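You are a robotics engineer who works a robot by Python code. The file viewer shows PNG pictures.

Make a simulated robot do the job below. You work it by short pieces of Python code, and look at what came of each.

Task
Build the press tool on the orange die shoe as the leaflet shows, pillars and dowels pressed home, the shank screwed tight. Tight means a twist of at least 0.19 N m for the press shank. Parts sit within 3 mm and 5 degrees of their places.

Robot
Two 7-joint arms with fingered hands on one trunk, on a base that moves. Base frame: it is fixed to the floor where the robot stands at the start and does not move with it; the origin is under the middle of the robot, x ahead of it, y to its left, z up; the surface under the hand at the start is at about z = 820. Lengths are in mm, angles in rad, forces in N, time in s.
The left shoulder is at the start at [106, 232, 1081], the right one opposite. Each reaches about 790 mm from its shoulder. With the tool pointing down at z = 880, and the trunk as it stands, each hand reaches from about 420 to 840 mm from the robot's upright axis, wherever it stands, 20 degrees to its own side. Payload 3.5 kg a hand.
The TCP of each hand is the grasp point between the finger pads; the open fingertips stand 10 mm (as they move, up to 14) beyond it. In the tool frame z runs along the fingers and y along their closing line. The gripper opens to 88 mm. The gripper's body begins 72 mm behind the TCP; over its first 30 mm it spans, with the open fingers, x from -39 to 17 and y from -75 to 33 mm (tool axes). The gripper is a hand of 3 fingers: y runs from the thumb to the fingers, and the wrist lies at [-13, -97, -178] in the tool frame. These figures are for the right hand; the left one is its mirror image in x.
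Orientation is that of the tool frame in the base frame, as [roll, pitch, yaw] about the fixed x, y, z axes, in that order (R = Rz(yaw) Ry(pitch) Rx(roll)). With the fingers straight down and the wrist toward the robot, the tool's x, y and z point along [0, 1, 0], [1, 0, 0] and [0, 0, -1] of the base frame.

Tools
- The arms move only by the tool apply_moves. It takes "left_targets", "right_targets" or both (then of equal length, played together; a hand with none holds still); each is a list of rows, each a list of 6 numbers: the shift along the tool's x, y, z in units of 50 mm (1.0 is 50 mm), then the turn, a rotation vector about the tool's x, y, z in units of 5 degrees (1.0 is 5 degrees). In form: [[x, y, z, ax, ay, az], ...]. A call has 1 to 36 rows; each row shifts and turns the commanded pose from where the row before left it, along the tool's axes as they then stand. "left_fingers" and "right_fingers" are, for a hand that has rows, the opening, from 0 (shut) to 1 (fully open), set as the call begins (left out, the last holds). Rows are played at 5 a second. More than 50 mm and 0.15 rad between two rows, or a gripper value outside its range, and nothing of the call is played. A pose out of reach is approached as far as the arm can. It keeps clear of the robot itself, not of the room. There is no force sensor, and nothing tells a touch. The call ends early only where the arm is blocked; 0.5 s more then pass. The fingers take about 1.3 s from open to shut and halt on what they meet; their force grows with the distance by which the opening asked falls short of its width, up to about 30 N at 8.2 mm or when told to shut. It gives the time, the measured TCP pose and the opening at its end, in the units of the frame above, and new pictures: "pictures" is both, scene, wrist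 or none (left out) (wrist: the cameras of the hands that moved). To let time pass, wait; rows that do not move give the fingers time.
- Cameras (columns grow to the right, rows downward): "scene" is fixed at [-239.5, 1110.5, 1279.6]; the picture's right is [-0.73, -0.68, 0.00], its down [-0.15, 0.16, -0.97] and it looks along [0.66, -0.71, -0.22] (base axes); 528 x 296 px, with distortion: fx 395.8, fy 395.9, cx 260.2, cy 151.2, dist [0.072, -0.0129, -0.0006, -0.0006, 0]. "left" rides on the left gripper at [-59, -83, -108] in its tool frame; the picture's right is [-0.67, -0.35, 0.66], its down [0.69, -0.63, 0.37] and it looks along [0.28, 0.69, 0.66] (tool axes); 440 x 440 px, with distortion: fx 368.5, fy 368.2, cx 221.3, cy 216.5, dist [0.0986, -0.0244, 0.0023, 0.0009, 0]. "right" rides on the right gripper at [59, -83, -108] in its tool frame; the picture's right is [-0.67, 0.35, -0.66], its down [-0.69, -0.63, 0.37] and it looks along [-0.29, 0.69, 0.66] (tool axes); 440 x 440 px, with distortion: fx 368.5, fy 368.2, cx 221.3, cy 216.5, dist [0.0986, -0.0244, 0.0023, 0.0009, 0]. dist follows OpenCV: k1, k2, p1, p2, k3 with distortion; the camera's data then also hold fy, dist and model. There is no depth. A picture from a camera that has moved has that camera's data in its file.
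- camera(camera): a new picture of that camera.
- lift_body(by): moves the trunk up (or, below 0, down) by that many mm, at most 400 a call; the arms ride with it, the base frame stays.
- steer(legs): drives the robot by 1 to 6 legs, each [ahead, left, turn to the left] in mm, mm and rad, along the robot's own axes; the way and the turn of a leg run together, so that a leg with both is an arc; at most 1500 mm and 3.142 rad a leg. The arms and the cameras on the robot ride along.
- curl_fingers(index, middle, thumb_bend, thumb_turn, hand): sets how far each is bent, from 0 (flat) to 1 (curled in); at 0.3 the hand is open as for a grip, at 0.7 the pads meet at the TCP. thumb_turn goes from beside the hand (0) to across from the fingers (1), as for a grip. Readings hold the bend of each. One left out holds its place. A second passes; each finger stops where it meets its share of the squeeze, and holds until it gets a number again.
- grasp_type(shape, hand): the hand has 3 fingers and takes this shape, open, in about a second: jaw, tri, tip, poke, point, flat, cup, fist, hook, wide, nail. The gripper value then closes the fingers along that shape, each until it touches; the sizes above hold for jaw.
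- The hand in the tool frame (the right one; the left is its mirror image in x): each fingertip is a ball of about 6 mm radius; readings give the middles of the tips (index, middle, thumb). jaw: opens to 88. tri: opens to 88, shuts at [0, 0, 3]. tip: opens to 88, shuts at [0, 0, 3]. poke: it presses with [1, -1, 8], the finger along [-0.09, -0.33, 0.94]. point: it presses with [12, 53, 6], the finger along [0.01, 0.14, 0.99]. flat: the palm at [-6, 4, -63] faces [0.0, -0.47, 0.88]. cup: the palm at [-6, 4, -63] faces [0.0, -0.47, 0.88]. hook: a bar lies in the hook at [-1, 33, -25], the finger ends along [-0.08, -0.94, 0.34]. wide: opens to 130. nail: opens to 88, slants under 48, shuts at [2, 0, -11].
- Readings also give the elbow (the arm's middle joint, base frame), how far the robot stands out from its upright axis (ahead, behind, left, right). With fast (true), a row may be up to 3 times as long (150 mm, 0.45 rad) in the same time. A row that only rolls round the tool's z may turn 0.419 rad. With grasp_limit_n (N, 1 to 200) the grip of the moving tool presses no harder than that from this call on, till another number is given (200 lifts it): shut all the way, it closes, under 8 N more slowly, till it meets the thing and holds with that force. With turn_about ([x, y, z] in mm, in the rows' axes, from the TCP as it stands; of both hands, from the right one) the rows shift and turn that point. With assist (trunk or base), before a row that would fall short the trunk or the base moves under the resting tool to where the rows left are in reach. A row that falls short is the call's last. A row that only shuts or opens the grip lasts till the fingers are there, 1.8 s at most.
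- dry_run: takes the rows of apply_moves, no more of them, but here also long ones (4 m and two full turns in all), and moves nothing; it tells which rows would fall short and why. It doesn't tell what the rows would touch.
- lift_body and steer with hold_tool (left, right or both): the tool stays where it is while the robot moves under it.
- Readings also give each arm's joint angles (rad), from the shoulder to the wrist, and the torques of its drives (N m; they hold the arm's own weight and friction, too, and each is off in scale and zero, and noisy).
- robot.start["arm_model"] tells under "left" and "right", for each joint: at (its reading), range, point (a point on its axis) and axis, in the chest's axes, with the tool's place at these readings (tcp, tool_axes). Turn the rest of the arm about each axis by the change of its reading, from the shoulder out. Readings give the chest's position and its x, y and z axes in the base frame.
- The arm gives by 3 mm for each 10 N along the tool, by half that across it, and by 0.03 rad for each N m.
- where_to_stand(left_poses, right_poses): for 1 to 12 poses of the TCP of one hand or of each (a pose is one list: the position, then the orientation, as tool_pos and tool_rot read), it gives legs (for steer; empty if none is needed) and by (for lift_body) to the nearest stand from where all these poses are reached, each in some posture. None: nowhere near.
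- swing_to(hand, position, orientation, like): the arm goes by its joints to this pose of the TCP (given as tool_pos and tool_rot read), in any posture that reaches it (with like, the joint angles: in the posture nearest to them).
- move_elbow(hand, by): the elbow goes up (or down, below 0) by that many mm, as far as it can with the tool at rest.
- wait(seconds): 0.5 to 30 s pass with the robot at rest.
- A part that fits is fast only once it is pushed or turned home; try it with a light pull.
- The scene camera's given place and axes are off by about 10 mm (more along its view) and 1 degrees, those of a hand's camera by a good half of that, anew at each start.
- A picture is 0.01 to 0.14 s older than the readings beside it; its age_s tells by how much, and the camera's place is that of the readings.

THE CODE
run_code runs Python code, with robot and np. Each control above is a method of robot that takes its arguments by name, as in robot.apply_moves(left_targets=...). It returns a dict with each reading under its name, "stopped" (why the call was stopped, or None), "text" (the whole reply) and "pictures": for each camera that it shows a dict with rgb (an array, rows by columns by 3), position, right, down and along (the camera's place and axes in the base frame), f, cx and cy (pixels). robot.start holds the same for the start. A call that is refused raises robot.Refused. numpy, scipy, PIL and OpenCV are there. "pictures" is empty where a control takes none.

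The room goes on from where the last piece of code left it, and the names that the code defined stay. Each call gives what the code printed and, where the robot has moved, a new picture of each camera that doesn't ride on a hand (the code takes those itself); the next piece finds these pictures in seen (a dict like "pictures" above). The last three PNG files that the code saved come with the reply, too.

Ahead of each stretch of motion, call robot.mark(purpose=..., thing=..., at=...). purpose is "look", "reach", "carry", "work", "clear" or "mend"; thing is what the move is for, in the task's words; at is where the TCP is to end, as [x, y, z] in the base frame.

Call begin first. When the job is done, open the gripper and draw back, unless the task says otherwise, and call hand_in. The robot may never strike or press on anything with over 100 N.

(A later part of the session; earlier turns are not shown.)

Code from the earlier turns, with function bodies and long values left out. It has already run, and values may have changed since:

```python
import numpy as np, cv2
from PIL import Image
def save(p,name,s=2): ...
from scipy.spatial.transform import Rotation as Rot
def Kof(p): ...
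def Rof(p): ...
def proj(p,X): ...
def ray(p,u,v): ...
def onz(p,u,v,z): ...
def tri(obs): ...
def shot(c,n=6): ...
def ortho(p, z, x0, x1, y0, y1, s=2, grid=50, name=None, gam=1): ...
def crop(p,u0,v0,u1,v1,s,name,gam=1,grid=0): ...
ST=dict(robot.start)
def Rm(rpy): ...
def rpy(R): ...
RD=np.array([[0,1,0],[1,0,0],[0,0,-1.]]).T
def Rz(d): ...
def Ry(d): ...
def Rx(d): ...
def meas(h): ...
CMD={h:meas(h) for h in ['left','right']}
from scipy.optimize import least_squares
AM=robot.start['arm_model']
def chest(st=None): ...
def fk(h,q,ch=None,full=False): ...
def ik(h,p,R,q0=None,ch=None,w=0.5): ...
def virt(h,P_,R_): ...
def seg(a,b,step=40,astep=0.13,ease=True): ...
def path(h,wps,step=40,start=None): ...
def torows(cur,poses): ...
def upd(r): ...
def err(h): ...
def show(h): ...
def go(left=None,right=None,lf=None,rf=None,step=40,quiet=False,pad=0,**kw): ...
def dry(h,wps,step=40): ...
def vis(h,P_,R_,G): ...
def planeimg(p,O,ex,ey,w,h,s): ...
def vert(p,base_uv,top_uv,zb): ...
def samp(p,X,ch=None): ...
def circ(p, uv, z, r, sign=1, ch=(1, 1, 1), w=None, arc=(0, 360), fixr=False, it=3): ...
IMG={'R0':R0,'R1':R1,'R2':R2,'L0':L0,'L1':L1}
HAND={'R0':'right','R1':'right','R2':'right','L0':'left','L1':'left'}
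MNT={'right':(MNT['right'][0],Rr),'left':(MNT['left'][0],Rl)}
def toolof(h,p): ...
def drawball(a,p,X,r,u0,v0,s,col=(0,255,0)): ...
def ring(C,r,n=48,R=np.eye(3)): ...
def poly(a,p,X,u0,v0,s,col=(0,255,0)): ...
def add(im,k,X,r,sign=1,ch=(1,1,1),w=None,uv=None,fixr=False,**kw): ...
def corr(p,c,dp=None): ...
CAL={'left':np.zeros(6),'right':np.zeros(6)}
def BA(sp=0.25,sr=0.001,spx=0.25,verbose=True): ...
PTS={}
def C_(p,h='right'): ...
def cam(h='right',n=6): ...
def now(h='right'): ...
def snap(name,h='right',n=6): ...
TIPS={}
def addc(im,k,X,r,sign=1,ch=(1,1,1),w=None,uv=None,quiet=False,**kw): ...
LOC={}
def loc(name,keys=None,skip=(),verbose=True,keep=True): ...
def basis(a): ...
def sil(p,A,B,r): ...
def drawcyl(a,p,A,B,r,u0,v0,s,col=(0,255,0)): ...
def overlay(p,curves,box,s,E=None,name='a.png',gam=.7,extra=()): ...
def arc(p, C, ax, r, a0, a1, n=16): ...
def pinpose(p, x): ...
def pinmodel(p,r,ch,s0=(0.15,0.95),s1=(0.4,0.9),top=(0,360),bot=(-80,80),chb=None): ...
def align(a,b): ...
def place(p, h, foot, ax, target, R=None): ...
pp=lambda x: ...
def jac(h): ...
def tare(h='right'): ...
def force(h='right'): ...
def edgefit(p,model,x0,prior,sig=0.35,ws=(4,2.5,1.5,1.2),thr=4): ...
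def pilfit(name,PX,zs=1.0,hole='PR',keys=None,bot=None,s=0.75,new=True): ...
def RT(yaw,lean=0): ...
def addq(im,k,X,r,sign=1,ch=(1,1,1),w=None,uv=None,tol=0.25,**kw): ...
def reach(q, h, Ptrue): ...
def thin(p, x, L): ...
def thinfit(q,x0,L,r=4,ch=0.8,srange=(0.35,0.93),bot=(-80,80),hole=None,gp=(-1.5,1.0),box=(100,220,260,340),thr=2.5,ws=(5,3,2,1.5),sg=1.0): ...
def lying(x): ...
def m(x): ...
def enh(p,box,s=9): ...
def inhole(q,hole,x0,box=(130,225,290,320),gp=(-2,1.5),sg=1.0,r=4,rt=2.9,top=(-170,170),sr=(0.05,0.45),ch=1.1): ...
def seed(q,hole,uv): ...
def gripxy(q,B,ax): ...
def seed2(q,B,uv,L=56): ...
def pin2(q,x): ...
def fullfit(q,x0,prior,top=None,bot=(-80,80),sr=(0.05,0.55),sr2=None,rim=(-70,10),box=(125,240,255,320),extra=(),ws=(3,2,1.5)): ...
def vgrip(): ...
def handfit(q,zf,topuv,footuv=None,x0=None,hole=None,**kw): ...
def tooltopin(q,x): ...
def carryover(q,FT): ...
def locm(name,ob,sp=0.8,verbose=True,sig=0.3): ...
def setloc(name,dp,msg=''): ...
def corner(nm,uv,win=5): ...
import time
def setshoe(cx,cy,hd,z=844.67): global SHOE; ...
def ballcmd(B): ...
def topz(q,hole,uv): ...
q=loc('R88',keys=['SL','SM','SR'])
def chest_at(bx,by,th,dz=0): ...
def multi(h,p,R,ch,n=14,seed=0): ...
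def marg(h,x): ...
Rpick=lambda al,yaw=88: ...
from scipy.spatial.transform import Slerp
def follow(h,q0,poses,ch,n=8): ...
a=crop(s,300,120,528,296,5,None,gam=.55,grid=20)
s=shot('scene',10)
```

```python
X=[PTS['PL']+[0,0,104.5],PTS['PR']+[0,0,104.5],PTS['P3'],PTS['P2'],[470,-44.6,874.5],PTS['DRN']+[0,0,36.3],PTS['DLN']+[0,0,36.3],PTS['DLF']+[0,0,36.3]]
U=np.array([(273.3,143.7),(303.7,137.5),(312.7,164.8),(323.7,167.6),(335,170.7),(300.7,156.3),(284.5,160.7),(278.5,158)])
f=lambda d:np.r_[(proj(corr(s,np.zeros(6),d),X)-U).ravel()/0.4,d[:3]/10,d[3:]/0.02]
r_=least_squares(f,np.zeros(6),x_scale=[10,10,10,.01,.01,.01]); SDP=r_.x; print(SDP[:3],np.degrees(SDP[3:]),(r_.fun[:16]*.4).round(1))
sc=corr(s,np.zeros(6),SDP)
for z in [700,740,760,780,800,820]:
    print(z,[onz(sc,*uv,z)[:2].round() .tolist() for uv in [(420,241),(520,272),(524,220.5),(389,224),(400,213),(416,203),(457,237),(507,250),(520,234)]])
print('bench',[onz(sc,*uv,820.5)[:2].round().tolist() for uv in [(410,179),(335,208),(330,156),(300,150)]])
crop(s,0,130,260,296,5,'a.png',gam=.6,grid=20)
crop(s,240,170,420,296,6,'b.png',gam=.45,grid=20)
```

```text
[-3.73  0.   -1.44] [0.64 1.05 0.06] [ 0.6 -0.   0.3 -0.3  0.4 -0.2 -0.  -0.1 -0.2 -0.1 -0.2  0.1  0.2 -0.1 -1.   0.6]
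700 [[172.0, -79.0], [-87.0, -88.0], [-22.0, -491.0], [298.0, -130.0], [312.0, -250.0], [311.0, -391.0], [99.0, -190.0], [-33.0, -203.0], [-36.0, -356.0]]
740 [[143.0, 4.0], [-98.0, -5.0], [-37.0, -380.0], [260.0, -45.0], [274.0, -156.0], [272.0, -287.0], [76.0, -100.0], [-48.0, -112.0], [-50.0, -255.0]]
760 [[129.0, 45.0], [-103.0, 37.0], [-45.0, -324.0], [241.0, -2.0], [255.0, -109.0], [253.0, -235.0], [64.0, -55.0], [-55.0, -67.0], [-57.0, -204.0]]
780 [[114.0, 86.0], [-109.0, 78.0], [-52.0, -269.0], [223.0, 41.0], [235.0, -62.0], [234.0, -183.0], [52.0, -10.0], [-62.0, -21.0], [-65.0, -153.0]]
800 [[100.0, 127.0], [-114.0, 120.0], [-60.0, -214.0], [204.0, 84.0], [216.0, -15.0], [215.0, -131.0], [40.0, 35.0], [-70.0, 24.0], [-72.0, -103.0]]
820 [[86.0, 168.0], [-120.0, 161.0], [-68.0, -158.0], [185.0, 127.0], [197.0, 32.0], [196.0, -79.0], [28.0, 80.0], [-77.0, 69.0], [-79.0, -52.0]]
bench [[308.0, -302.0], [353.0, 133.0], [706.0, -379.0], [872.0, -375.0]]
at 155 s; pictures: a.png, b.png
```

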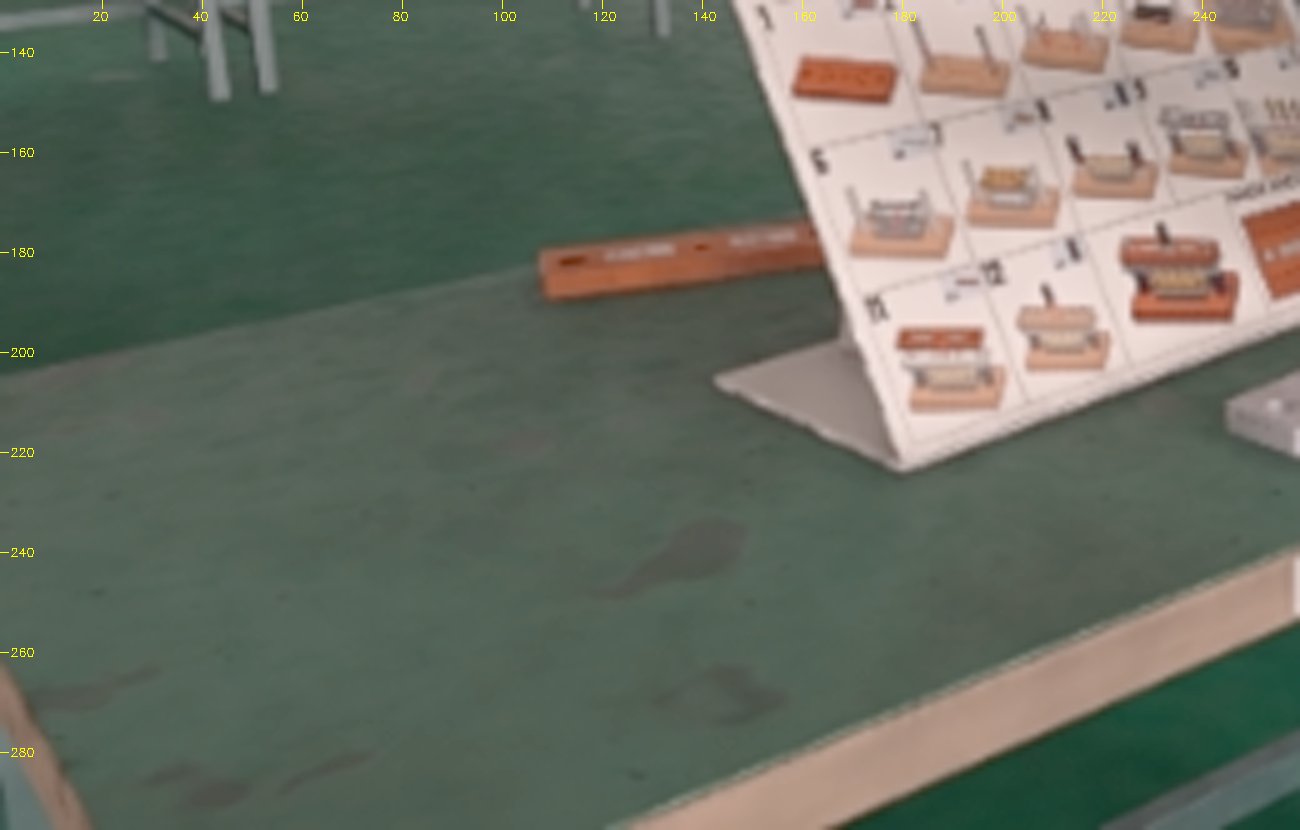

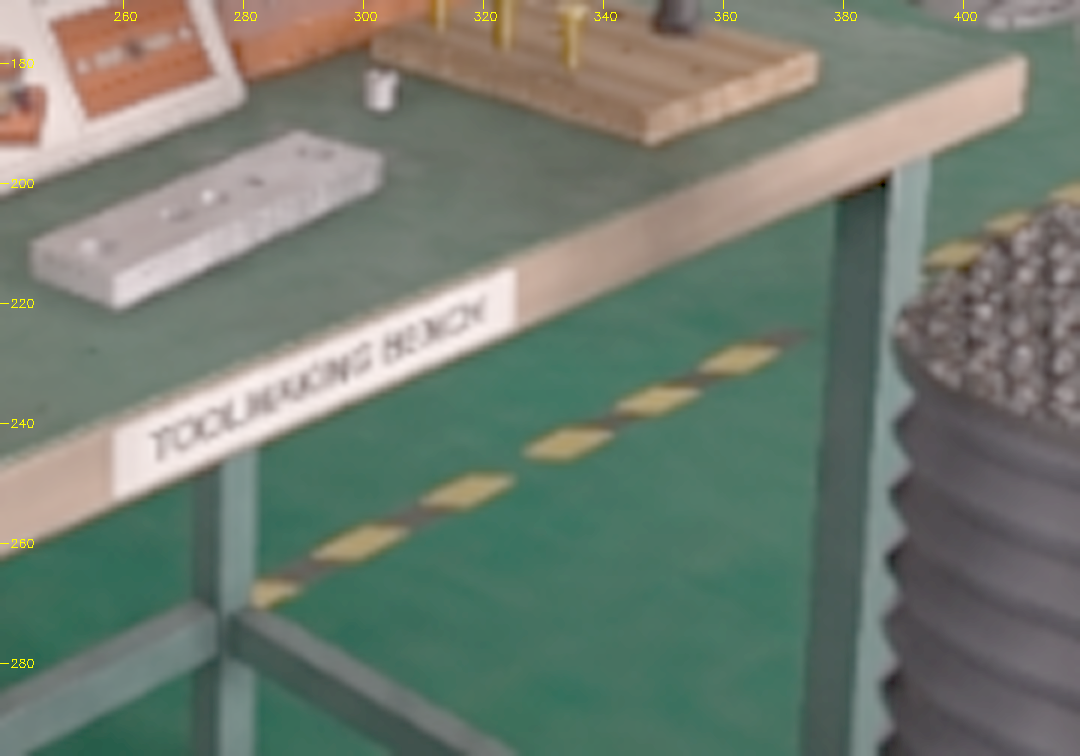

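```python
for p in [(950,-200,830),(1000,-200,830),(1050,-200,830),(1100,-200,830),(1150,-200,830),(1100,100,830),(1200,100,830),(1000,400,830)]:
    r=robot.where_to_stand(right_poses=[[*p,*rpy(RT(0))]]); print(p,r['text'].replace('\n',' | '))
P_,R_,pts=fk('right',ST['right_joint angles'],None,True); print(pts.round())
P_,R_,pts=fk('left',ST['left_joint angles'],None,True); print(pts.round())
print(ST['stands out'],ST['chest position'])
for uv in [(424,200),(430,206),(452,206),(495,206)]:
    print(uv,[ (lambda d:(sc['position']+d*(yy-sc['position'][1])/d[1]).round().tolist())(ray(sc,*uv)) for yy in (100,130,160)])
```

```text
(950, -200, 830) legs: [[225.0, 0.0, 0.0], [0.0, 0.0, 0.262]] | by: 0.0
(1000, -200, 830) legs: [[225.0, 0.0, 0.0], [0.0, 0.0, 0.524]] | by: 0.0
(1050, -200, 830) legs: [[225.0, 0.0, 0.0], [0.0, 0.0, 0.524]] | by: 0.0
(1100, -200, 830) legs: [[600.0, -675.0, 0.0], [0.0, 0.0, 1.047]] | by: -100.0
(1150, -200, 830) legs: [[450.0, -600.0, 0.0], [0.0, 0.0, 1.571]] | by: 0.0
(1100, 100, 830) legs: [[750.0, -600.0, 0.0], [0.0, 0.0, 1.571]] | by: -100.0
(1200, 100, 830) legs: [[825.0, -600.0, 0.0], [0.0, 0.0, 1.571]] | by: -100.0
(1000, 400, 830) legs: [[300.0, 450.0, 0.0], [0.0, 0.0, 0.262]] | by: 0.0
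[[  82. -170. 1057.]
 [ 106. -229. 1079.]
 [ 191. -250. 1101.]
 [ 398. -275. 1142.]
 [ 455. -203. 1116.]
 [ 519.  -33. 1046.]
 [ 564.  -31. 1014.]]
[[  82.  176. 1057.]
 [ 104.  240. 1065.]
 [  84.  319. 1104.]
 [  64.  504. 1206.]
 [ 146.  528. 1249.]
 [ 329.  524. 1313.]
 [ 367.  509. 1276.]]
[699.0, 234.0, 586.0, 347.0] [47.2, 2.7, 1065.3]
(424, 200) [[110.0, 100.0, 903.0], [100.0, 130.0, 914.0], [89.0, 160.0, 925.0]]
(430, 206) [[94.0, 100.0, 891.0], [84.0, 130.0, 902.0], [74.0, 160.0, 914.0]]
(452, 206) [[43.0, 100.0, 905.0], [34.0, 130.0, 916.0], [26.0, 160.0, 928.0]]
(495, 206) [[-46.0, 100.0, 931.0], [-52.0, 130.0, 941.0], [-58.0, 160.0, 952.0]]
at 155 s; pictures: scene
```

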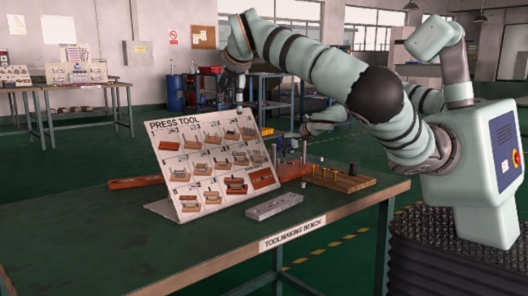

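```python
print('top shoe bottom',[onz(sc,*uv,820.5)[:2].round().tolist() for uv in [(108.5,189.5),(161,183.5)]])
for h in (20,22,24): print('top',h,[onz(sc,*uv,820.5+h)[:2].round().tolist() for uv in [(107.5,183.5),(108,179.3),(161,177),(160,173.8),(113.8,181.7),(139.7,179)]])
print('far edge',[onz(sc,*uv,820.5)[:2].round().tolist() for uv in [(0,205),(100,184)]],'left',[onz(sc,*uv,820.5)[:2].round().tolist() for uv in [(0,261),(19,295)]])
print('leaflet',[onz(sc,*uv,822)[:2].round().tolist() for uv in [(142,205.7),(180,224),(280.5,185.5)]])
print('punch plate',[onz(sc,*uv,838)[:2].round().tolist() for uv in [(244.7,210.3),(258.5,214.8),(303,195.2),(289.3,191.3)]],[onz(sc,*uv,820.5)[:2].round().tolist() for uv in [(244.9,215.5),(258.8,221),(303,200.3)]])
print('bush',onz(sc,303,184.7,828),onz(sc,321.3,158.6,828))
a=ortho(q,828,780,1060,60,330,3,20,None,.7); b=ortho(LOC['R83'],828,780,1060,60,330,3,20,None,.7); Image.fromarray(np.hstack([a,b])).save('a.png')
print(list(IMG))
```

```text
top shoe bottom [[999.0, 521.0], [926.0, 366.0]]
top 20 [[1004.0, 520.0], [1046.0, 498.0], [936.0, 358.0], [971.0, 339.0], [1007.0, 497.0], [970.0, 421.0]]
top 22 [[999.0, 523.0], [1040.0, 500.0], [931.0, 361.0], [966.0, 342.0], [1001.0, 500.0], [965.0, 424.0]]
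top 24 [[993.0, 526.0], [1034.0, 503.0], [925.0, 365.0], [960.0, 346.0], [996.0, 502.0], [959.0, 428.0]]
far edge [[1101.0, 802.0], [1075.0, 514.0]] left [[729.0, 903.0], [558.0, 918.0]]
leaflet [[786.0, 525.0], [594.0, 525.0], [602.0, 92.0]]
punch plate [[507.0, 365.0], [456.0, 361.0], [461.0, 150.0], [514.0, 152.0]] [[509.0, 362.0], [454.0, 362.0], [461.0, 149.0]]
bush [539.53  44.71 828.  ] [ 692.84 -291.01  828.  ]
['R0', 'R1', 'R2', 'L0', 'L1', 'R3', 'R4', 'R5', 'R6', 'R7', 'R8', 'R9', 'R10', 'R11', 'R12', 'R13', 'R14', 'R15', 'R16', 'R17', 'R18', 'R19', 'R20', 'R21', 'R22', 'R23', 'R24', 'R25', 'R26', 'R27', 'R28', 'R29', 'R30', 'R31', 'R32', 'R33', 'R34', 'R35', 'R36', 'R37', 'R38', 'R39', 'R40', 'R41', 'R42', 'R43', 'R44', 'R45', 'R46', 'R47', 'R48', 'R49', 'R50', 'R51', 'R52', 'R53', 'R54', 'R55', 'R56', 'R57', 'R58', 'R59', 'R60', 'R61', 'R62', 'R63', 'R64', 'R65', 'R66', 'R67', 'R68', 'R69', 'R70', 'R71', 'R72', 'R73', 'R74', 'R75', 'R76', 'R77', 'R78', 'R79', 'R80', 'R81', 'R82', 'R83', 'R84', 'R85', 'R86', 'R87', 'R88', 'S1']
at 155 s; pictures: a.png
```

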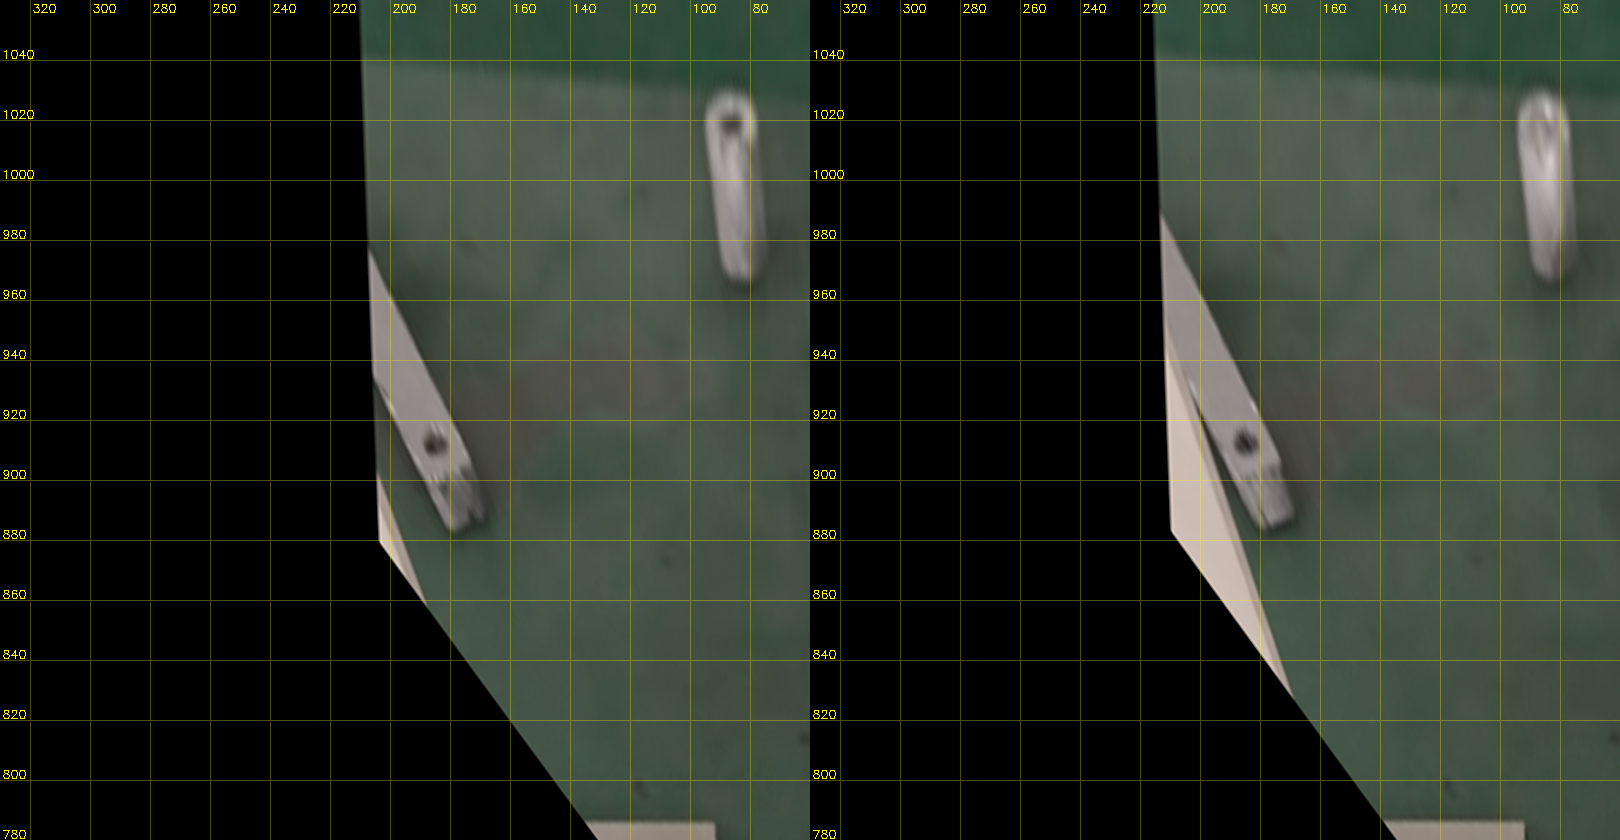

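```python
QM=np.array([1.98,0.68,-1.73,1.56,-2.4,1.5,-1.9]); QB=np.array([1.64,0.69,-1.58,0.87,-1.06,1.91,1.62])
jobs=[('pickD',[747,-99,849],RT(88,-45),QB),('preD',[747,-99,960],RT(88,-45),QB),('ins',[697.6,-98.5,895],RT(0,45),QM),('poke',[699,-100,885],Rz(0)@Ry(-18)@RD,QM),('shoe',[681,-52,860],RT(-4),QM),('shoeHi',[681,-52,990],RT(-4),QM),('block',[927,-5,829],RT(40),QM),
('bushR',[698,-292,830],RT(0),QM),('bushF',[994,86,830],RT(35),QM),('bushN',[540,45,830],RT(20),QM),('strip1',[809,-135,826],RT(37),QM),('strip2',[953,204,826],RT(115),QB),('stripper',[964,-160,827],RT(-27),QM),('spr1',[890,-325,870],RT(0),QM),('spr2',[965,-328,870],RT(0),QM)]
for b in [(230,40,15),(230,40,25),(240,75,20),(250,150,25),(260,220,25),(230,0,10)]:
    ch=chest_at(*b,dz=-45); out=[]
    for nm,p,R,q0 in jobs:
        x,e=ik('right',np.array(p,float),R,q0,ch,w=1.0); out.append('%s:%s'%(nm,'X%d'%e if e>2 else '%.2f/%.1f'%(marg('right',x),x[3])))
    print(b,' '.join(out))
for nm in HAND:
    if nm in TIPS and HAND[nm]=='right' and abs(TIPS[nm][0][0])<2.6 and TIPS[nm][1][2]>-30: print(nm,TIPS[nm].tolist())
```

```text
(230, 40, 15) pickD:1.00/1.3 preD:0.86/1.3 ins:0.16/2.4 poke:X61 shoe:X16 shoeHi:0.07/2.4 block:X6 bushR:0.09/2.4 bushF:X19 bushN:X58 strip1:0.15/2.0 strip2:X72 stripper:0.55/1.4 spr1:0.19/1.6 spr2:X7
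(230, 40, 25) pickD:0.94/1.5 preD:0.86/1.5 ins:X5 poke:X92 shoe:X50 shoeHi:X17 block:0.03/1.6 bushR:X12 bushF:0.03/1.2 bushN:X89 strip1:0.09/2.1 strip2:X38 stripper:0.52/1.6 spr1:0.11/1.7 spr2:X9
(240, 75, 20) pickD:0.95/1.5 preD:0.81/1.5 ins:X11 poke:X87 shoe:X52 shoeHi:X18 block:X4 bushR:0.03/2.4 bushF:X6 bushN:X104 strip1:X3 strip2:X36 stripper:0.54/1.6 spr1:0.03/1.6 spr2:X19
(250, 150, 25) pickD:0.77/1.4 preD:0.57/1.4 ins:X61 poke:X86 shoe:X71 shoeHi:X35 block:X22 bushR:X17 bushF:X8 bushN:X179 strip1:X37 strip2:0.46/0.5 stripper:0.60/1.6 spr1:X39 spr2:X54
(260, 220, 25) pickD:0.68/1.3 preD:0.27/1.3 ins:X106 poke:X85 shoe:X62 shoeHi:X25 block:X48 bushR:0.03/1.9 bushF:X22 bushN:X164 strip1:0.03/1.9 strip2:0.79/0.8 stripper:0.63/1.5 spr1:X72 spr2:X85
(230, 0, 10) pickD:1.03/1.2 preD:0.91/1.2 ins:0.35/2.2 poke:X28 shoe:0.09/2.4 shoeHi:0.21/2.3 block:X7 bushR:0.06/2.5 bushF:X33 bushN:X12 strip1:0.30/2.0 strip2:X105 stripper:0.55/1.3 spr1:0.34/1.6 spr2:0.06/1.2
R14 [[2.4, 14.0, 2.8], [-9.9, 6.7, 1.6], [2.4, -12.3, 1.6]]
at 155 s; pictures: none, as the robot has not moved
```

```python
AX={h:np.array(AM[h]['axis'])/np.linalg.norm(AM[h]['axis'],axis=1)[:,None] for h in AM}; PT={h:np.array(AM[h]['point']) for h in AM}
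def fkv(h,Q):  # chest frame, vectorised
    n=len(Q); R=np.tile(np.eye(3),(n,1,1)); t=np.zeros((n,3)); P=[];A=[]
    for i in range(7):
        a=AX[h][i];p=PT[h][i]; P.append(R@p+t); A.append(R@a)
        K=np.array([[0,-a[2],a[1]],[a[2],0,-a[0]],[-a[1],a[0],0]]); d=Q[:,i]-AM[h]['at'][i]
        Ri=np.eye(3)+np.sin(d)[:,None,None]*K+(1-np.cos(d))[:,None,None]*(K@K)
        t=np.einsum('nij,nj->ni',R,p-Ri@p)+t; R=R@Ri
    return R@np.array(AM[h]['tcp'])+t, R@np.array(AM[h]['tool_axes']).T, np.stack(P,1),np.stack(A,1)
def ikv(h,Pc,Rc,Q0,m=0.1,it=60):
    rg=np.array(AM[h]['range']); lo,hi=rg[:,0]+m,rg[:,1]-m; lo[3]=0.55; Q=np.clip(np.array(Q0,float),lo,hi)
    for k in range(it):
        P,R,PP,A=fkv(h,Q); e=np.c_[(Pc-P)/300,Rot.from_matrix(Rc@R.transpose(0,2,1)).as_rotvec()]
        J=np.concatenate([np.cross(A,P[:,None]-PP)/300,A],2).transpose(0,2,1)
        g=np.einsum('nij,ni->nj',J,e); fr=~(((Q<=lo+1e-6)&(g<0))|((Q>=hi-1e-6)&(g>0))); J=J*fr[:,None,:]
        dq=np.einsum('nij,ni->nj',J,np.linalg.solve(J@J.transpose(0,2,1)+0.002*np.eye(6),e[...,None])[...,0])
        dq*=np.minimum(1,0.3/(np.abs(dq).max(1)+1e-9))[:,None]; Q=np.clip(Q+dq,lo,hi)
    return Q,np.linalg.norm(e,axis=1)*300
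def scan(h,stands,jobs,m=0.1):
    Pc=[];Rc=[];Q0=[]
    for b in stands:
        cp,cR=chest_at(*b)
        for nm,p,R,q0 in jobs: Pc.append(cR.T@(np.array(p)-cp)); Rc.append(cR.T@R); Q0.append(q0)
    Q,e=ikv(h,np.array(Pc),np.array(Rc),np.array(Q0),m); return Q.reshape(len(stands),len(jobs),7),e.reshape(len(stands),len(jobs))
jobs+= [('blockL',[927,-5,829],RT(40,-12),QM),('blockR',[927,-5,829],RT(40,12),QM)]
stands=[(bx,by,th,dz) for bx in (100,130,160,190,220,250) for by in (-60,0,60,120,200) for th in (-10,0,10,20,30) for dz in (-100,-45,0) if not(bx>170 and by<0) and not (dz==0 and bx>130)]
t0=time.time(); Q,e=scan('right',stands,jobs); print(time.time()-t0)
names=[j[0] for j in jobs]; ok=e<1.5
for i in np.argsort(-ok.sum(1))[:25]: print(stands[i],[n for n,o in zip(names,ok[i]) if not o])
for n in ['block','blockL','blockR','bushF','strip2','spr2','bushN']:
    j=names.index(n); print(n,ok[:,j].sum(),'with shoe',[stands[i] for i in np.where(ok[:,j]&ok[:,names.index('shoe')])[0]][:12])
```

```text
7.747651100158691
(250, 0, -10, -45) ['block', 'bushF', 'strip2', 'spr2', 'blockL', 'blockR']
(220, 0, 0, -100) ['block', 'bushF', 'strip2', 'spr2', 'blockL', 'blockR']
(160, -60, 20, -100) ['block', 'bushF', 'strip2', 'spr2', 'blockL', 'blockR']
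(250, 0, 0, -45) ['poke', 'block', 'bushF', 'bushN', 'strip2', 'spr2', 'blockL']
(130, -60, 20, -45) ['poke', 'block', 'bushF', 'strip2', 'spr2', 'blockL', 'blockR']
(220, 0, 0, -45) ['poke', 'block', 'bushF', 'strip2', 'spr2', 'blockL', 'blockR']
(220, 0, 10, -45) ['poke', 'block', 'bushF', 'bushN', 'strip2', 'spr2', 'blockL']
(250, 0, -10, -100) ['block', 'bushF', 'strip1', 'strip2', 'spr2', 'blockL', 'blockR']
(160, -60, 20, -45) ['poke', 'block', 'bushF', 'strip2', 'spr2', 'blockL', 'blockR']
(250, 60, 0, -45) ['poke', 'block', 'bushF', 'bushN', 'strip2', 'spr2', 'blockL']
(250, 0, 20, -45) ['poke', 'shoe', 'shoeHi', 'bushR', 'bushF', 'bushN', 'strip2', 'blockL']
(250, 0, 10, -45) ['poke', 'shoe', 'block', 'bushR', 'bushF', 'bushN', 'strip2', 'blockL']
(130, -60, 30, 0) ['poke', 'block', 'bushF', 'bushN', 'strip2', 'spr2', 'blockL', 'blockR']
(250, 0, 20, -100) ['poke', 'shoe', 'bushR', 'bushF', 'bushN', 'strip2', 'spr2', 'blockL']
(250, 0, 0, -100) ['poke', 'block', 'bushF', 'bushN', 'strip2', 'spr2', 'blockL', 'blockR']
(130, -60, 30, -45) ['poke', 'block', 'bushF', 'bushN', 'strip2', 'spr2', 'blockL', 'blockR']
(190, 0, 20, -45) ['poke', 'shoe', 'block', 'bushF', 'bushN', 'strip2', 'spr2', 'blockL']
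(220, 0, 20, -45) ['poke', 'shoe', 'block', 'bushR', 'bushF', 'bushN', 'strip2', 'blockL']
(190, 0, 10, -45) ['poke', 'block', 'bushF', 'bushN', 'strip2', 'spr2', 'blockL', 'blockR']
(160, -60, 30, -45) ['poke', 'block', 'bushR', 'bushF', 'bushN', 'strip2', 'spr2', 'blockL']
(220, 0, 10, -100) ['poke', 'block', 'bushF', 'bushN', 'strip2', 'spr2', 'blockL', 'blockR']
(100, -60, 30, -45) ['poke', 'block', 'bushF', 'strip1', 'strip2', 'spr2', 'blockL', 'blockR']
(160, 0, 10, -45) ['poke', 'block', 'bushF', 'strip1', 'strip2', 'spr2', 'blockL', 'blockR']
(130, -60, 20, -100) ['preD', 'block', 'bushF', 'strip1', 'strip2', 'spr2', 'blockL', 'blockR']
(160, 0, 20, -45) ['poke', 'block', 'bushF', 'bushN', 'strip2', 'spr2', 'blockL', 'blockR']
block 7 with shoe []
blockL 0 with shoe []
blockR 37 with shoe [(160, -60, 30, -45), (220, 0, 10, -45), (250, 0, 0, -45), (250, 60, 0, -45)]
bushF 3 with shoe []
strip2 4 with shoe []
spr2 4 with shoe []
bushN 109 with shoe [(100, -60, -10, -100), (100, -60, -10, -45), (100, -60, -10, 0), (100, -60, 0, -100), (100, -60, 0, -45), (100, -60, 0, 0), (100, -60, 10, -100), (100, -60, 10, -45), (100, -60, 10, 0), (100, -60, 20, -100), (100, -60, 20, -45), (100, -60, 20, 0)]
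at 155 s; pictures: none, as the robot has not moved
```

```python
jf=[('pickD',[747,-99,849],RT(88,-45),QM),('ins',[697.6,-98.5,895],RT(235,45),QM),('ins2',[697.6,-98.5,895],RT(225,45),QM),('poke',[699,-100,885],Rz(180)@Ry(-18)@RD,QM),('shoe',[681,-52,860],RT(176),QM),('shoeHi',[681,-52,990],RT(176),QM),('block',[927,-5,829],RT(220),QM),
('bushR',[698,-292,830],RT(180),QM),('bushF',[994,86,830],RT(170),QM),('bushN',[540,45,830],RT(170),QM),('strip1',[809,-135,826],RT(217),QM),('strip2',[953,204,826],RT(115),QM),('stripper',[964,-160,827],RT(153),QM),('spr1',[890,-325,870],RT(180),QM),('spr2',[965,-328,870],RT(180),QM),('top',[965,424,832],RT(154),QM)]
stands=[(bx,by,th,dz) for bx in (1300,1340,1380,1420,1460) for by in (-400,-300,-200,-100,0,100,200) for th in (160,170,180,190,200,210) for dz in (-100,0)]
Q,e=scan('right',stands,jf); names=[j[0] for j in jf]; ok=e<1.5
for i in np.argsort(-ok.sum(1))[:20]: print(stands[i],[n for n,o in zip(names,ok[i]) if not o])
for n in names:
    j=names.index(n); print(n,ok[:,j].sum(),(ok[:,j]&ok[:,names.index('shoe')]).sum())
for p in [(540,45,830),(700,-50,830)]:
    print(robot.where_to_stand(right_poses=[[*p,*rpy(RT(176))],[964,-160,827,*rpy(RT(153))],[994,86,830,*rpy(RT(170))]])['text'])
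```

```text
(1460, -100, 210, 0) ['bushF', 'bushN']
(1340, -200, 180, 0) ['bushF', 'bushN']
(1420, -200, 190, 0) ['bushF', 'bushN']
(1380, -200, 180, 0) ['bushF', 'bushN']
(1460, -100, 210, -100) ['bushF', 'bushN', 'top']
(1340, -300, 160, 0) ['block', 'bushN', 'top']
(1460, -100, 190, 0) ['bushR', 'bushF', 'bushN']
(1300, -100, 180, 0) ['block', 'bushF', 'strip2']
(1300, -300, 160, 0) ['bushF', 'bushN', 'top']
(1340, -300, 170, 0) ['bushF', 'bushN', 'top']
(1340, -100, 170, -100) ['bushR', 'bushF', 'bushN']
(1340, -100, 170, 0) ['bushR', 'bushF', 'bushN']
(1340, -200, 160, 0) ['bushR', 'bushF', 'bushN']
(1340, -200, 170, 0) ['bushR', 'bushF', 'bushN']
(1420, 0, 200, 0) ['bushR', 'bushF', 'bushN']
(1460, -100, 200, 0) ['bushR', 'bushF', 'bushN']
(1340, -200, 170, -100) ['bushR', 'bushF', 'bushN']
(1420, -300, 180, 0) ['block', 'bushN', 'top']
(1420, -100, 190, -100) ['bushR', 'bushF', 'bushN']
(1420, -100, 190, 0) ['bushR', 'bushF', 'bushN']
pickD 240 200
ins 219 196
ins2 220 199
poke 286 221
shoe 251 251
shoeHi 198 198
block 242 116
bushR 167 151
bushF 208 45
bushN 68 68
strip1 239 198
strip2 311 143
stripper 239 157
spr1 227 179
spr2 216 168
top 153 68
legs: None
by: None
legs: [[750.0, -600.0, 0.0], [0.0, 0.0, 1.571]]
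by: -100.0
at 155 s; pictures: scene
```

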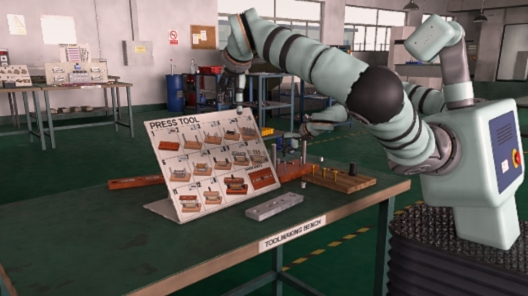

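```python
QL=np.array([1.9,0.9,-1.3,1.6,2.4,-1.6,1.5])
jf2=[j for j in jf if j[0] not in('bushF','bushN','ins','top')]+[('bushF',[994,86,830],RT(125),QM),('bushF2',[994,86,830],RT(200),QM),('shoe2',[681,-52,865],RT(150),QM),('shoe3',[681,-52,865],RT(200),QM),('top',[965,424,832],RT(154),QM)]
jl=[('Lshoe180',[681,-52,865],RT(180),QL),('Lshoe165',[681,-52,865],RT(165),QL),('Lshoe200',[681,-52,865],RT(200),QL)]
stands=[(bx,by,th,dz) for bx in (1300,1330,1360,1390,1420) for by in (-250,-200,-150,-100,-50,0) for th in (165,172,180,188,195) for dz in (0,)]
Q,e=scan('right',stands,jf2,m=0.15); Q2,e2=scan('left',stands,jl,m=0.15); names=[j[0] for j in jf2+jl]; ok=np.c_[e,e2]<1.5
for i in np.argsort(-ok.sum(1))[:15]: print(stands[i],[n for n,o in zip(names,ok[i]) if not o])
for yaw in (-21,0,15):
    print(yaw,dry('left',[([500,150,1060],RT(yaw)),([540,45,930],RT(yaw)),([540,45,836],RT(yaw))],48)[:400])
print(dry('right',[([660,-40,990],None),([560,-280,1080],RT(-30))],48)[:300])
```

```text
(1300, -200, 165, 0) ['bushF', 'bushF2']
(1330, -200, 172, 0) ['bushF', 'bushF2']
(1360, -100, 172, 0) ['bushR', 'bushF2']
(1330, -150, 165, 0) ['bushR', 'bushF', 'bushF2']
(1360, -150, 172, 0) ['bushR', 'bushF', 'bushF2']
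(1360, -150, 165, 0) ['bushR', 'bushF2', 'shoe3']
(1360, -200, 165, 0) ['bushR', 'bushF2', 'shoe3']
(1300, -250, 165, 0) ['bushF', 'bushF2', 'top']
(1330, -100, 188, 0) ['block', 'strip2', 'bushF', 'bushF2']
(1330, -100, 172, 0) ['bushR', 'strip2', 'bushF', 'bushF2']
(1330, -150, 180, 0) ['block', 'strip2', 'bushF', 'bushF2']
(1330, -100, 165, 0) ['bushR', 'spr1', 'spr2', 'bushF2']
(1300, -150, 165, 0) ['bushR', 'strip2', 'bushF', 'bushF2']
(1300, -150, 180, 0) ['block', 'strip2', 'bushF', 'bushF2']
(1300, -200, 172, 0) ['block', 'strip2', 'bushF', 'bushF2']
-21 every row is in reach
left fingertips at the last pose, as now bent (base frame): [[582.0, 25.0, 835.0], [588.0, 37.0, 834.0], [491.0, 65.0, 835.0]]
0 every row is in reach
left fingertips at the last pose, as now bent (base frame): [[587.0, 41.0, 835.0], [588.0, 55.0, 834.0], [488.0, 46.0, 836.0]]
15 every row is in reach
left fingertips at the last pose, as now bent (base frame): [[587.0, 54.0, 835.0], [584.0, 68.0, 834.0], [490.0, 34.0, 835.0]]
every row is in reach
right fingertips at the last pose, as now bent (base frame): [[559.0, -277.0, 1078.0], [552.0, -284.0, 1119.0], [558.0, -273.0, 1114.0]]
at 155 s; pictures: scene
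```

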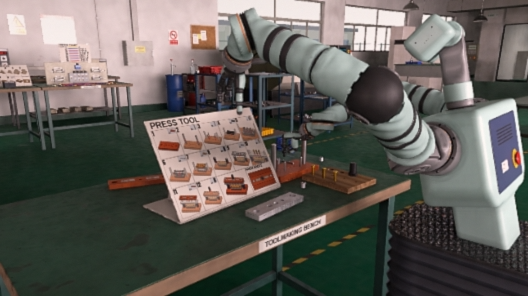

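```python
robot.mark(purpose='reach',thing='bush (near)',at=[540,45,836])
go(left=[([470,230,1090],RT(-21),45),([520,62,965],RT(-21),40),([532,48,915],RT(-21),25)],right=[([668,-25,1000],None,35),([560,-280,1080],RT(-30),45)],lf=0.45,pad=1)
q=snap('L2','left'); save(q,'a.png',2)
```

```text
left t 159.0 pos [530.5  49.4 916.2] err [-1.5  1.4  1.2] deg [-0.04  0.05 -0.02] w 38.6 q [ 1.45  0.84 -0.92  2.01  1.51 -1.79  1.58]
right t 159.0 pos [ 557.3 -281.1 1082.7] err [-2.7 -1.1  2.7] deg [-0.14 -0.02 -0.13] w 0.0 q [ 2.44  1.4  -1.82  1.85 -2.2   1.76 -2.28]
["left joints allow a turn about the tool's z of: [2.094, -1.745]", "right joints allow a turn about the tool's z of: [1.92, -0.698]"]
L2 tool [528.56  49.26 915.6 ] err [-3.44  1.26  0.6 ] [ 0.05  0.13 -0.1 ] tips [[-4.8, 26.7, 3.2], [9.3, 26.8, 2.9], [-0.1, -26.8, 2.9]]
at 159 s; pictures: scene, a.png
```

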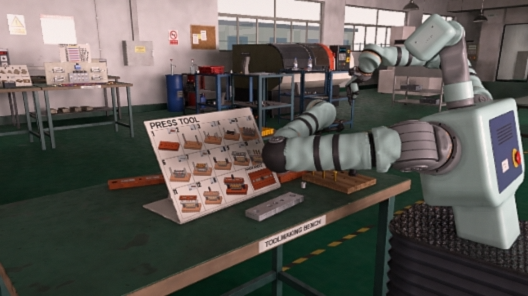

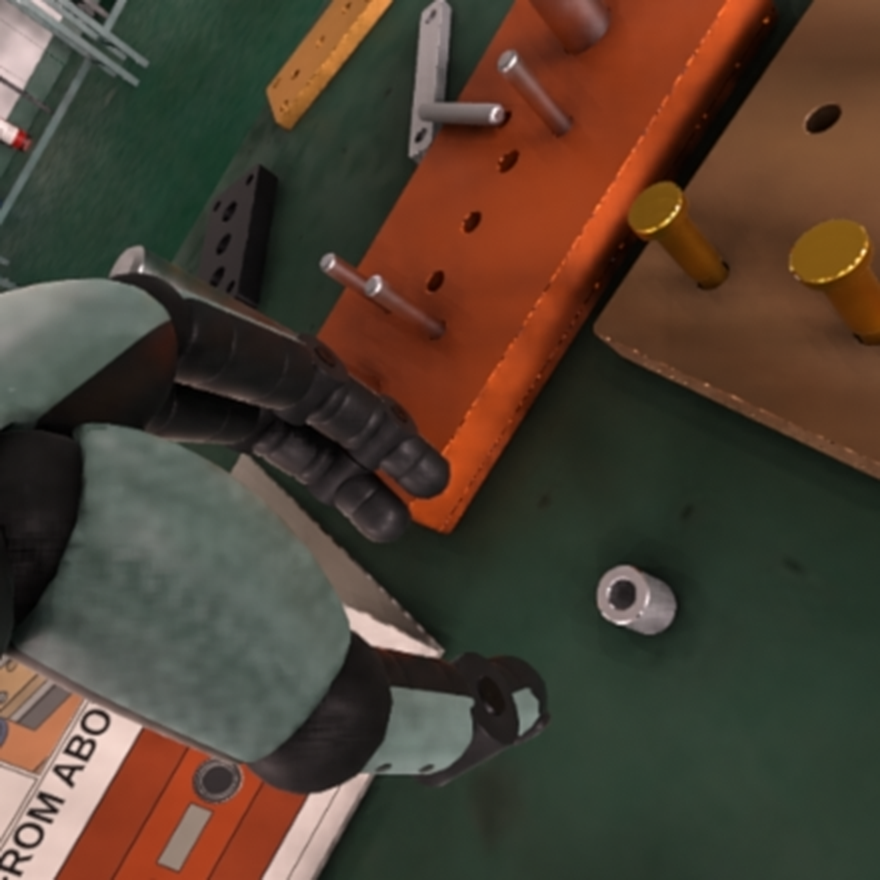

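```python
print(MNT, CAL)
p=C_(IMG['L2'],'left')
ob={}
for k,uv,r,sg,ch in [('SL',(217.5,140),4.8,1,(1,0,0)),('SM',(235.5,110.5),4.8,1,(1,0,0)),('SR',(253.7,80),4.8,1,(1,0,0)),('P3',(328.3,104),7.6,0,(1,1,1)),('P2',(414.5,126),7.6,0,(1,1,1)),('G1',(211,69.5),4.1,1,(1,1,1))]:
    u,C,rr,e=circ(p,uv,PTS[k][2],r,sign=sg,ch=ch,w=1.5); print(k,u.round(1),(C-PTS[k]).round(1),round(rr,2),round(e,2)); ob[k]=u
crop(p,80,0,320,180,5,'a.png',gam=.7,grid=10)
crop(p,280,270,360,330,10,'b.png',gam=.8,grid=10)
a=crop(p,160,210,290,390,6,None,gam=.6,grid=10); P_,R_=toolof('left',IMG['L2'])
for t in TIPS['L2']: drawball(a,p,P_+R_@t,6,160,210,6)
Image.fromarray(a).save('c.png')
```

```text
{'right': (array([  58.6,  -83.4, -108.3]), array([[-0.67,  0.35, -0.66],
       [-0.68, -0.63,  0.37],
       [-0.28,  0.7 ,  0.66]])), 'left': (array([ -58.6,  -83.4, -108.3]), array([[-0.67, -0.35,  0.66],
       [ 0.68, -0.63,  0.37],
       [ 0.28,  0.7 ,  0.66]]))} {'left': array([ 3.48, -2.52,  3.02,  0.  ,  0.  , -0.01]), 'right': array([ 1.78,  3.06, -9.11,  0.  ,  0.  ,  0.  ])}
SL [217.5 140.4] [-1.4 -1.2  0. ] 4.58 0.1
SM [235.7 110.6] [-1.4 -1.2  0. ] 4.58 0.11
SR [254.2  80.1] [-1.4 -1.   0. ] 4.62 0.22
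P3 [326.7 103.3] [-0.9 -0.7  0. ] 7.66 0.11
P2 [413.1 125.1] [-0.7 -0.6  0. ] 7.54 0.07
G1 [210.4  67.6] [-2.2 -0.2  0. ] 4.16 0.11
at 159 s; pictures: a.png, b.png, c.png
```

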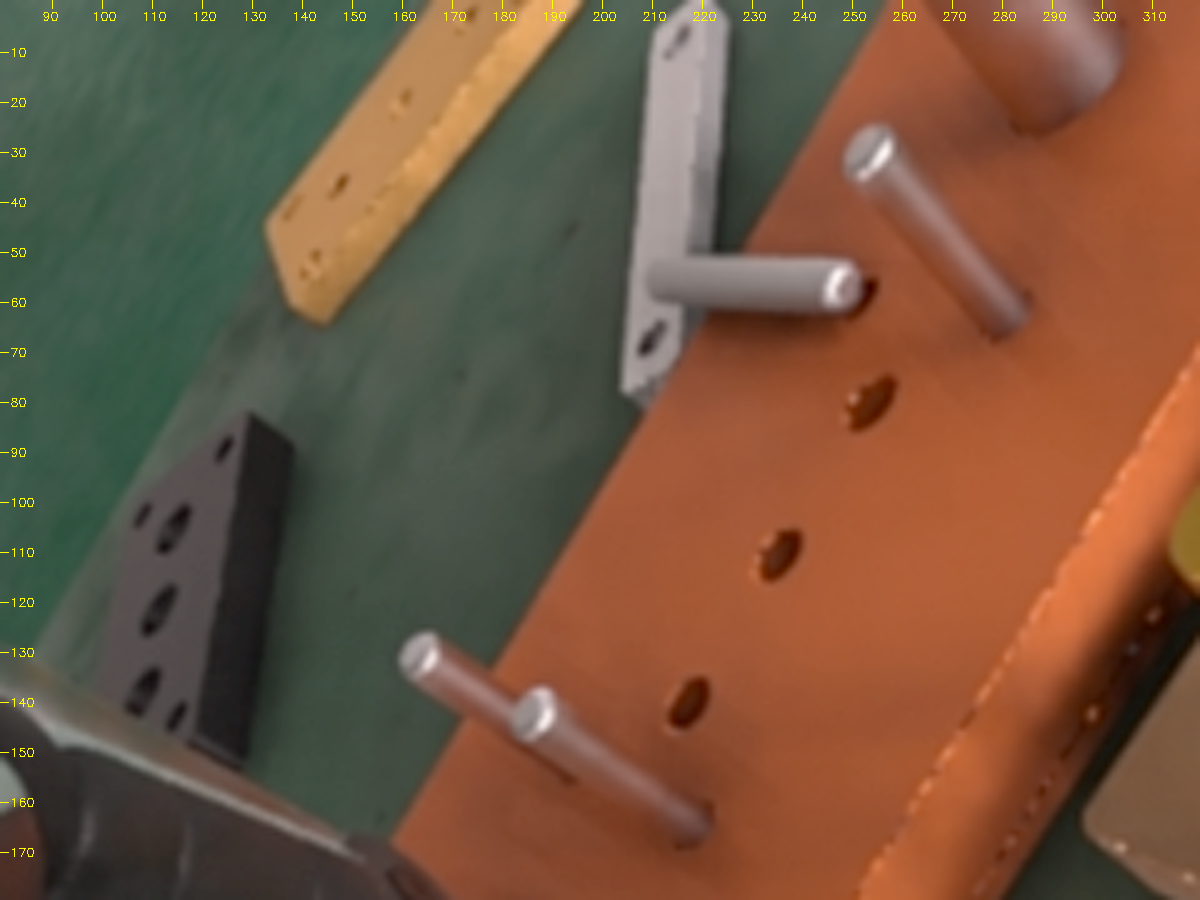

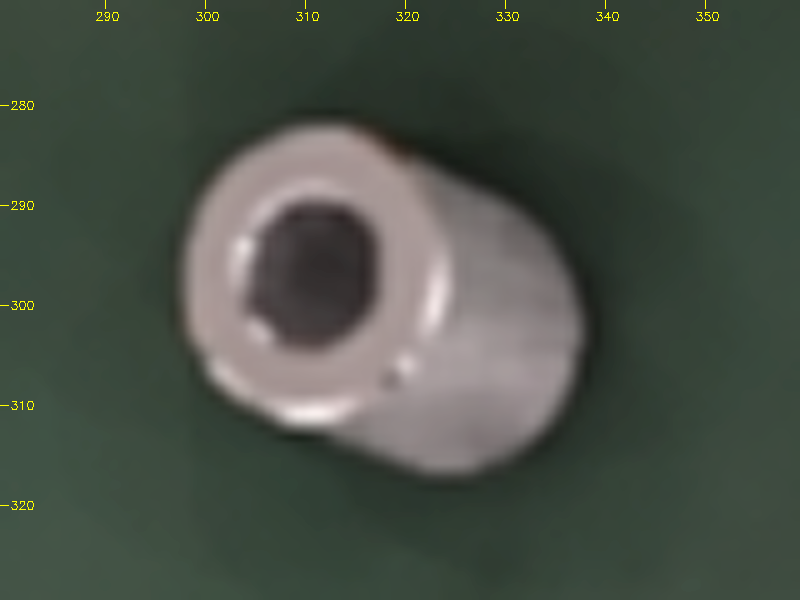

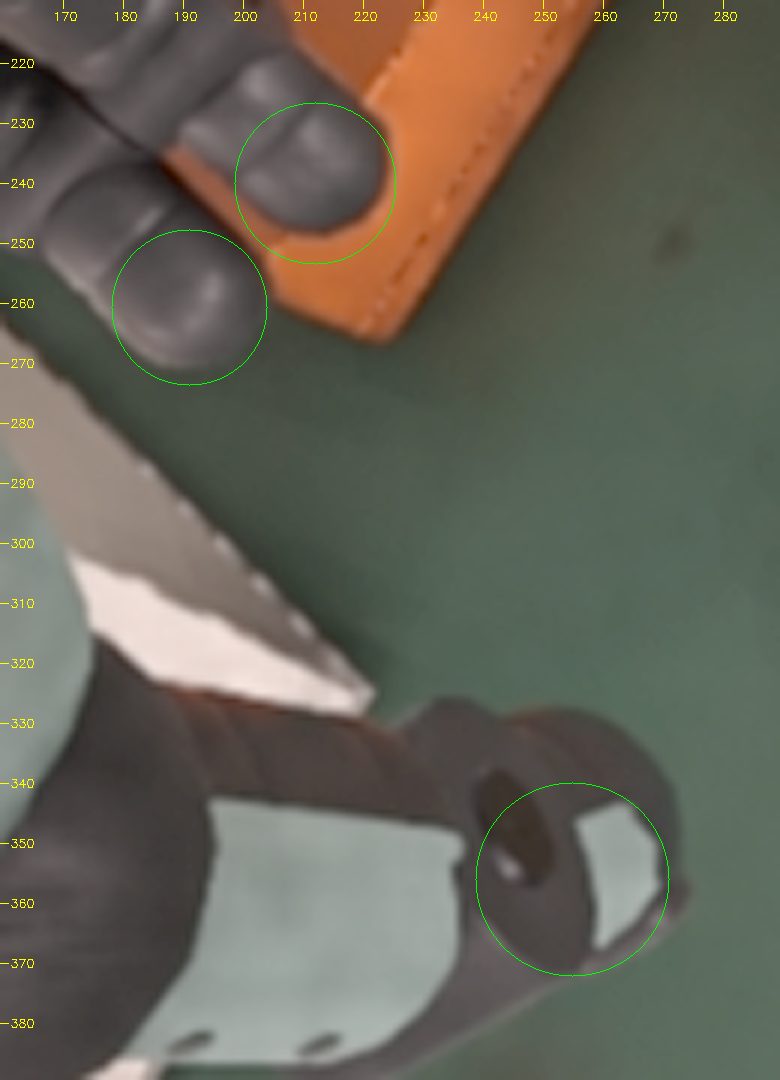

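```python
raw=IMG['L2']; P_,R_=toolof('left',raw)
obl=[(PTS[k],u,0.15) for k,u in ob.items()]+[(PTS['B1'],(108,102.8),.5),(PTS['B2'],(124.3,89.3),.5),(PTS['B4'],(114.9,142.8),.5),(PTS['Bc'],(114.3,105.3),.5),(PTS['Ba'],(108.4,138),.5),(PTS['DRN']+[0,0,36.3],(253.2,29.8),.5),(PTS['DLN']+[0,0,36.3],(186,142),.5),(PTS['DLF']+[0,0,36.3],(163.3,130.3),.5)]
Xl=np.array([o[0] for o in obl]); Ul=np.array([o[1] for o in obl],float); Sl=np.array([o[2] for o in obl])
Pm=(P_+meas('left')[0])/2
def f(x):
    c=x[:6]; dp=x[6:]; pp=corr(raw,c,dp)
    dR=Rot.from_rotvec(dp[3:]).as_matrix(); c0=corr(raw,c)['position']; Pt=c0+dp[:3]+dR@(P_-c0)
    tips=proj(corr(raw,c),[P_+R_@t for t in TIPS['L2'][:2]])-np.array([(212,236.8),(190.3,258.5)])
    return np.r_[((proj(pp,Xl)-Ul)/Sl[:,None]).ravel(),tips.ravel()/1.5,(Pt-Pm)/0.6,dp[3:]/0.002,(c[:3]-CAL['left'][:3])/4,(c[3:]-CAL['left'][3:])/0.01]
r_=least_squares(f,np.r_[CAL['left'],np.zeros(6)],x_scale=[1,1,1,.003,.003,.003]*2); print(r_.x[:3],np.degrees(r_.x[3:6]),r_.x[6:9],np.degrees(r_.x[9:])); print(r_.fun.round(1))
CALL_old=CAL['left'].copy(); CAL['left']=r_.x[:6].copy(); q=setloc('L2',r_.x[6:])
u,C,rr,e=circ(q,(311,297),836.5,7.9,sign=0,w=1.2,arc=(-100,120)); print('top outer',C,rr,e)
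def mb(x):
    B=np.array([x[0],x[1],820.5]); T=B+[0,0,x[2]]; up=np.array([0,0,1.])
    return [arc(q,T-up*0.5,up,x[3],100,260,20),arc(q,B+up*0.5,up,x[3],-75,75,20)]+[B+o+np.linspace(.25,.75,5)[:,None]*(T-B) for o in sil(q,B,T,x[3])]
x,sd,E,e=edgefit(q,mb,[C[0],C[1],16,8],lambda x:np.zeros(1)); print(x,sd,e); overlay(q,mb(x),(280,270,360,330),10,E)
print('dowel ends',onz(q,248.3,57,848.67),onz(q,211,55.8,848.67),'strip1 holes',onz(q,210.2,67.5,828.2),onz(q,215,8,828.2))
```

```text
[ 2.92 -1.24  1.55] [ 0.21  0.06 -0.27] [1.11 0.57 0.63] [-0.01 -0.    0.01]
[-0.8 -0.  -0.9  1.5 -0.9  2.6  1.6  0.4 -0.2 -1.1  0.4 -3.3  1.1 -0.7  1.3 -0.2  0.5  0.1  0.9  0.2 -0.   0.2 -1.   0.7 -0.9 -0.2  0.4 -0.4  0.3  0.2  0.7
 -0.6  0.2  0.8  0.5 -0.1 -0.   0.1 -0.1  0.3 -0.4 -0.1 -0.3  0.3]
L2  dp [1.11 0.57 0.63] [-0.01 -0.    0.01] P [529.67  49.82 916.22] P-cmd [-2.33  1.82  1.22]
top outer [542.49  40.72 836.5 ] 8.0799504981514 0.07700606520088371
[542.7   40.63  16.32   8.01] [0.1  0.05 0.29 0.06] 0.06920902541076858
dowel ends [697.71 -98.11 848.67] [754.56 -98.03 848.67] strip1 holes [782.21 -98.94 828.2 ] [ 837.91 -171.4   828.2 ]
at 159 s; pictures: a.png
```

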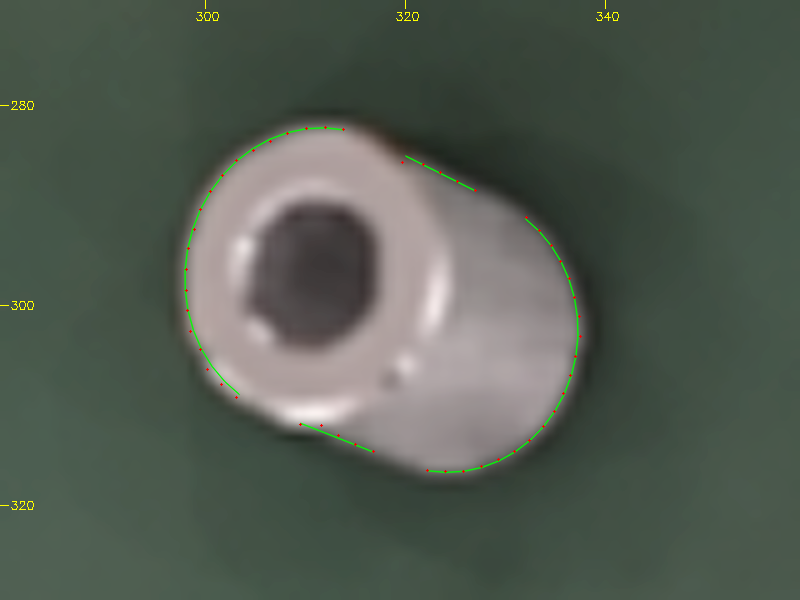

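```python
BN=np.array([542.7,40.6,836.5]); R_=CMD['left'][1]
Pt=BN+[0,0,-1.5]-R_@np.array([1.2,1.0,0]); tg=reach(q,'left',Pt); print(tg)
go(left=[(tg+[0,0,22],None,25),(tg,None,10)],pad=1)
q=snap('L3','left'); 
def loc_bush(name,B,box=None):
    h=HAND[name]; p=C_(IMG[name],h); u,C,rr,e=circ(p,proj(p,B)[0],B[2],4.3,sign=1,w=1.5); P_,R_=toolof(h,IMG[name]); print('bore',u,C,rr,e,'in tool',R_.T@(C-P_)); return C
C=loc_bush('L3',BN)
a=crop(q,160,210,290,340,6,None,gam=.6,grid=10); P_,R_=toolof('left',IMG['L3'])
for t in TIPS['L3']: drawball(a,q,P_+R_@t,6,160,210,6)
poly(a,q,ring(C,8),160,210,6); Image.fromarray(a).save('a.png'); save(q,'b.png',2)
```

```text
[543.67  38.02 833.78]
left t 160.6 pos [541.7  39.3 833.9] err [-1.97  1.28  0.12] deg [-0.    0.16 -0.02] w 38.6 q [ 1.3   0.75 -0.99  1.93  1.25 -1.65  1.5 ]
["left joints allow a turn about the tool's z of: [2.618, -1.047]"]
L3 tool [541.54  38.62 833.81] err [-2.13  0.6   0.03] [-0.01  0.17  0.01] tips [[-4.8, 26.7, 3.2], [9.3, 26.8, 2.9], [-0.1, -26.8, 2.9]]
bore [214.43 287.79] [542.42  39.56 836.5 ] 4.235696902212504 0.31229682087740507 in tool [ 1.19  0.48 -2.7 ]
at 161 s; pictures: scene, a.png, b.png
```

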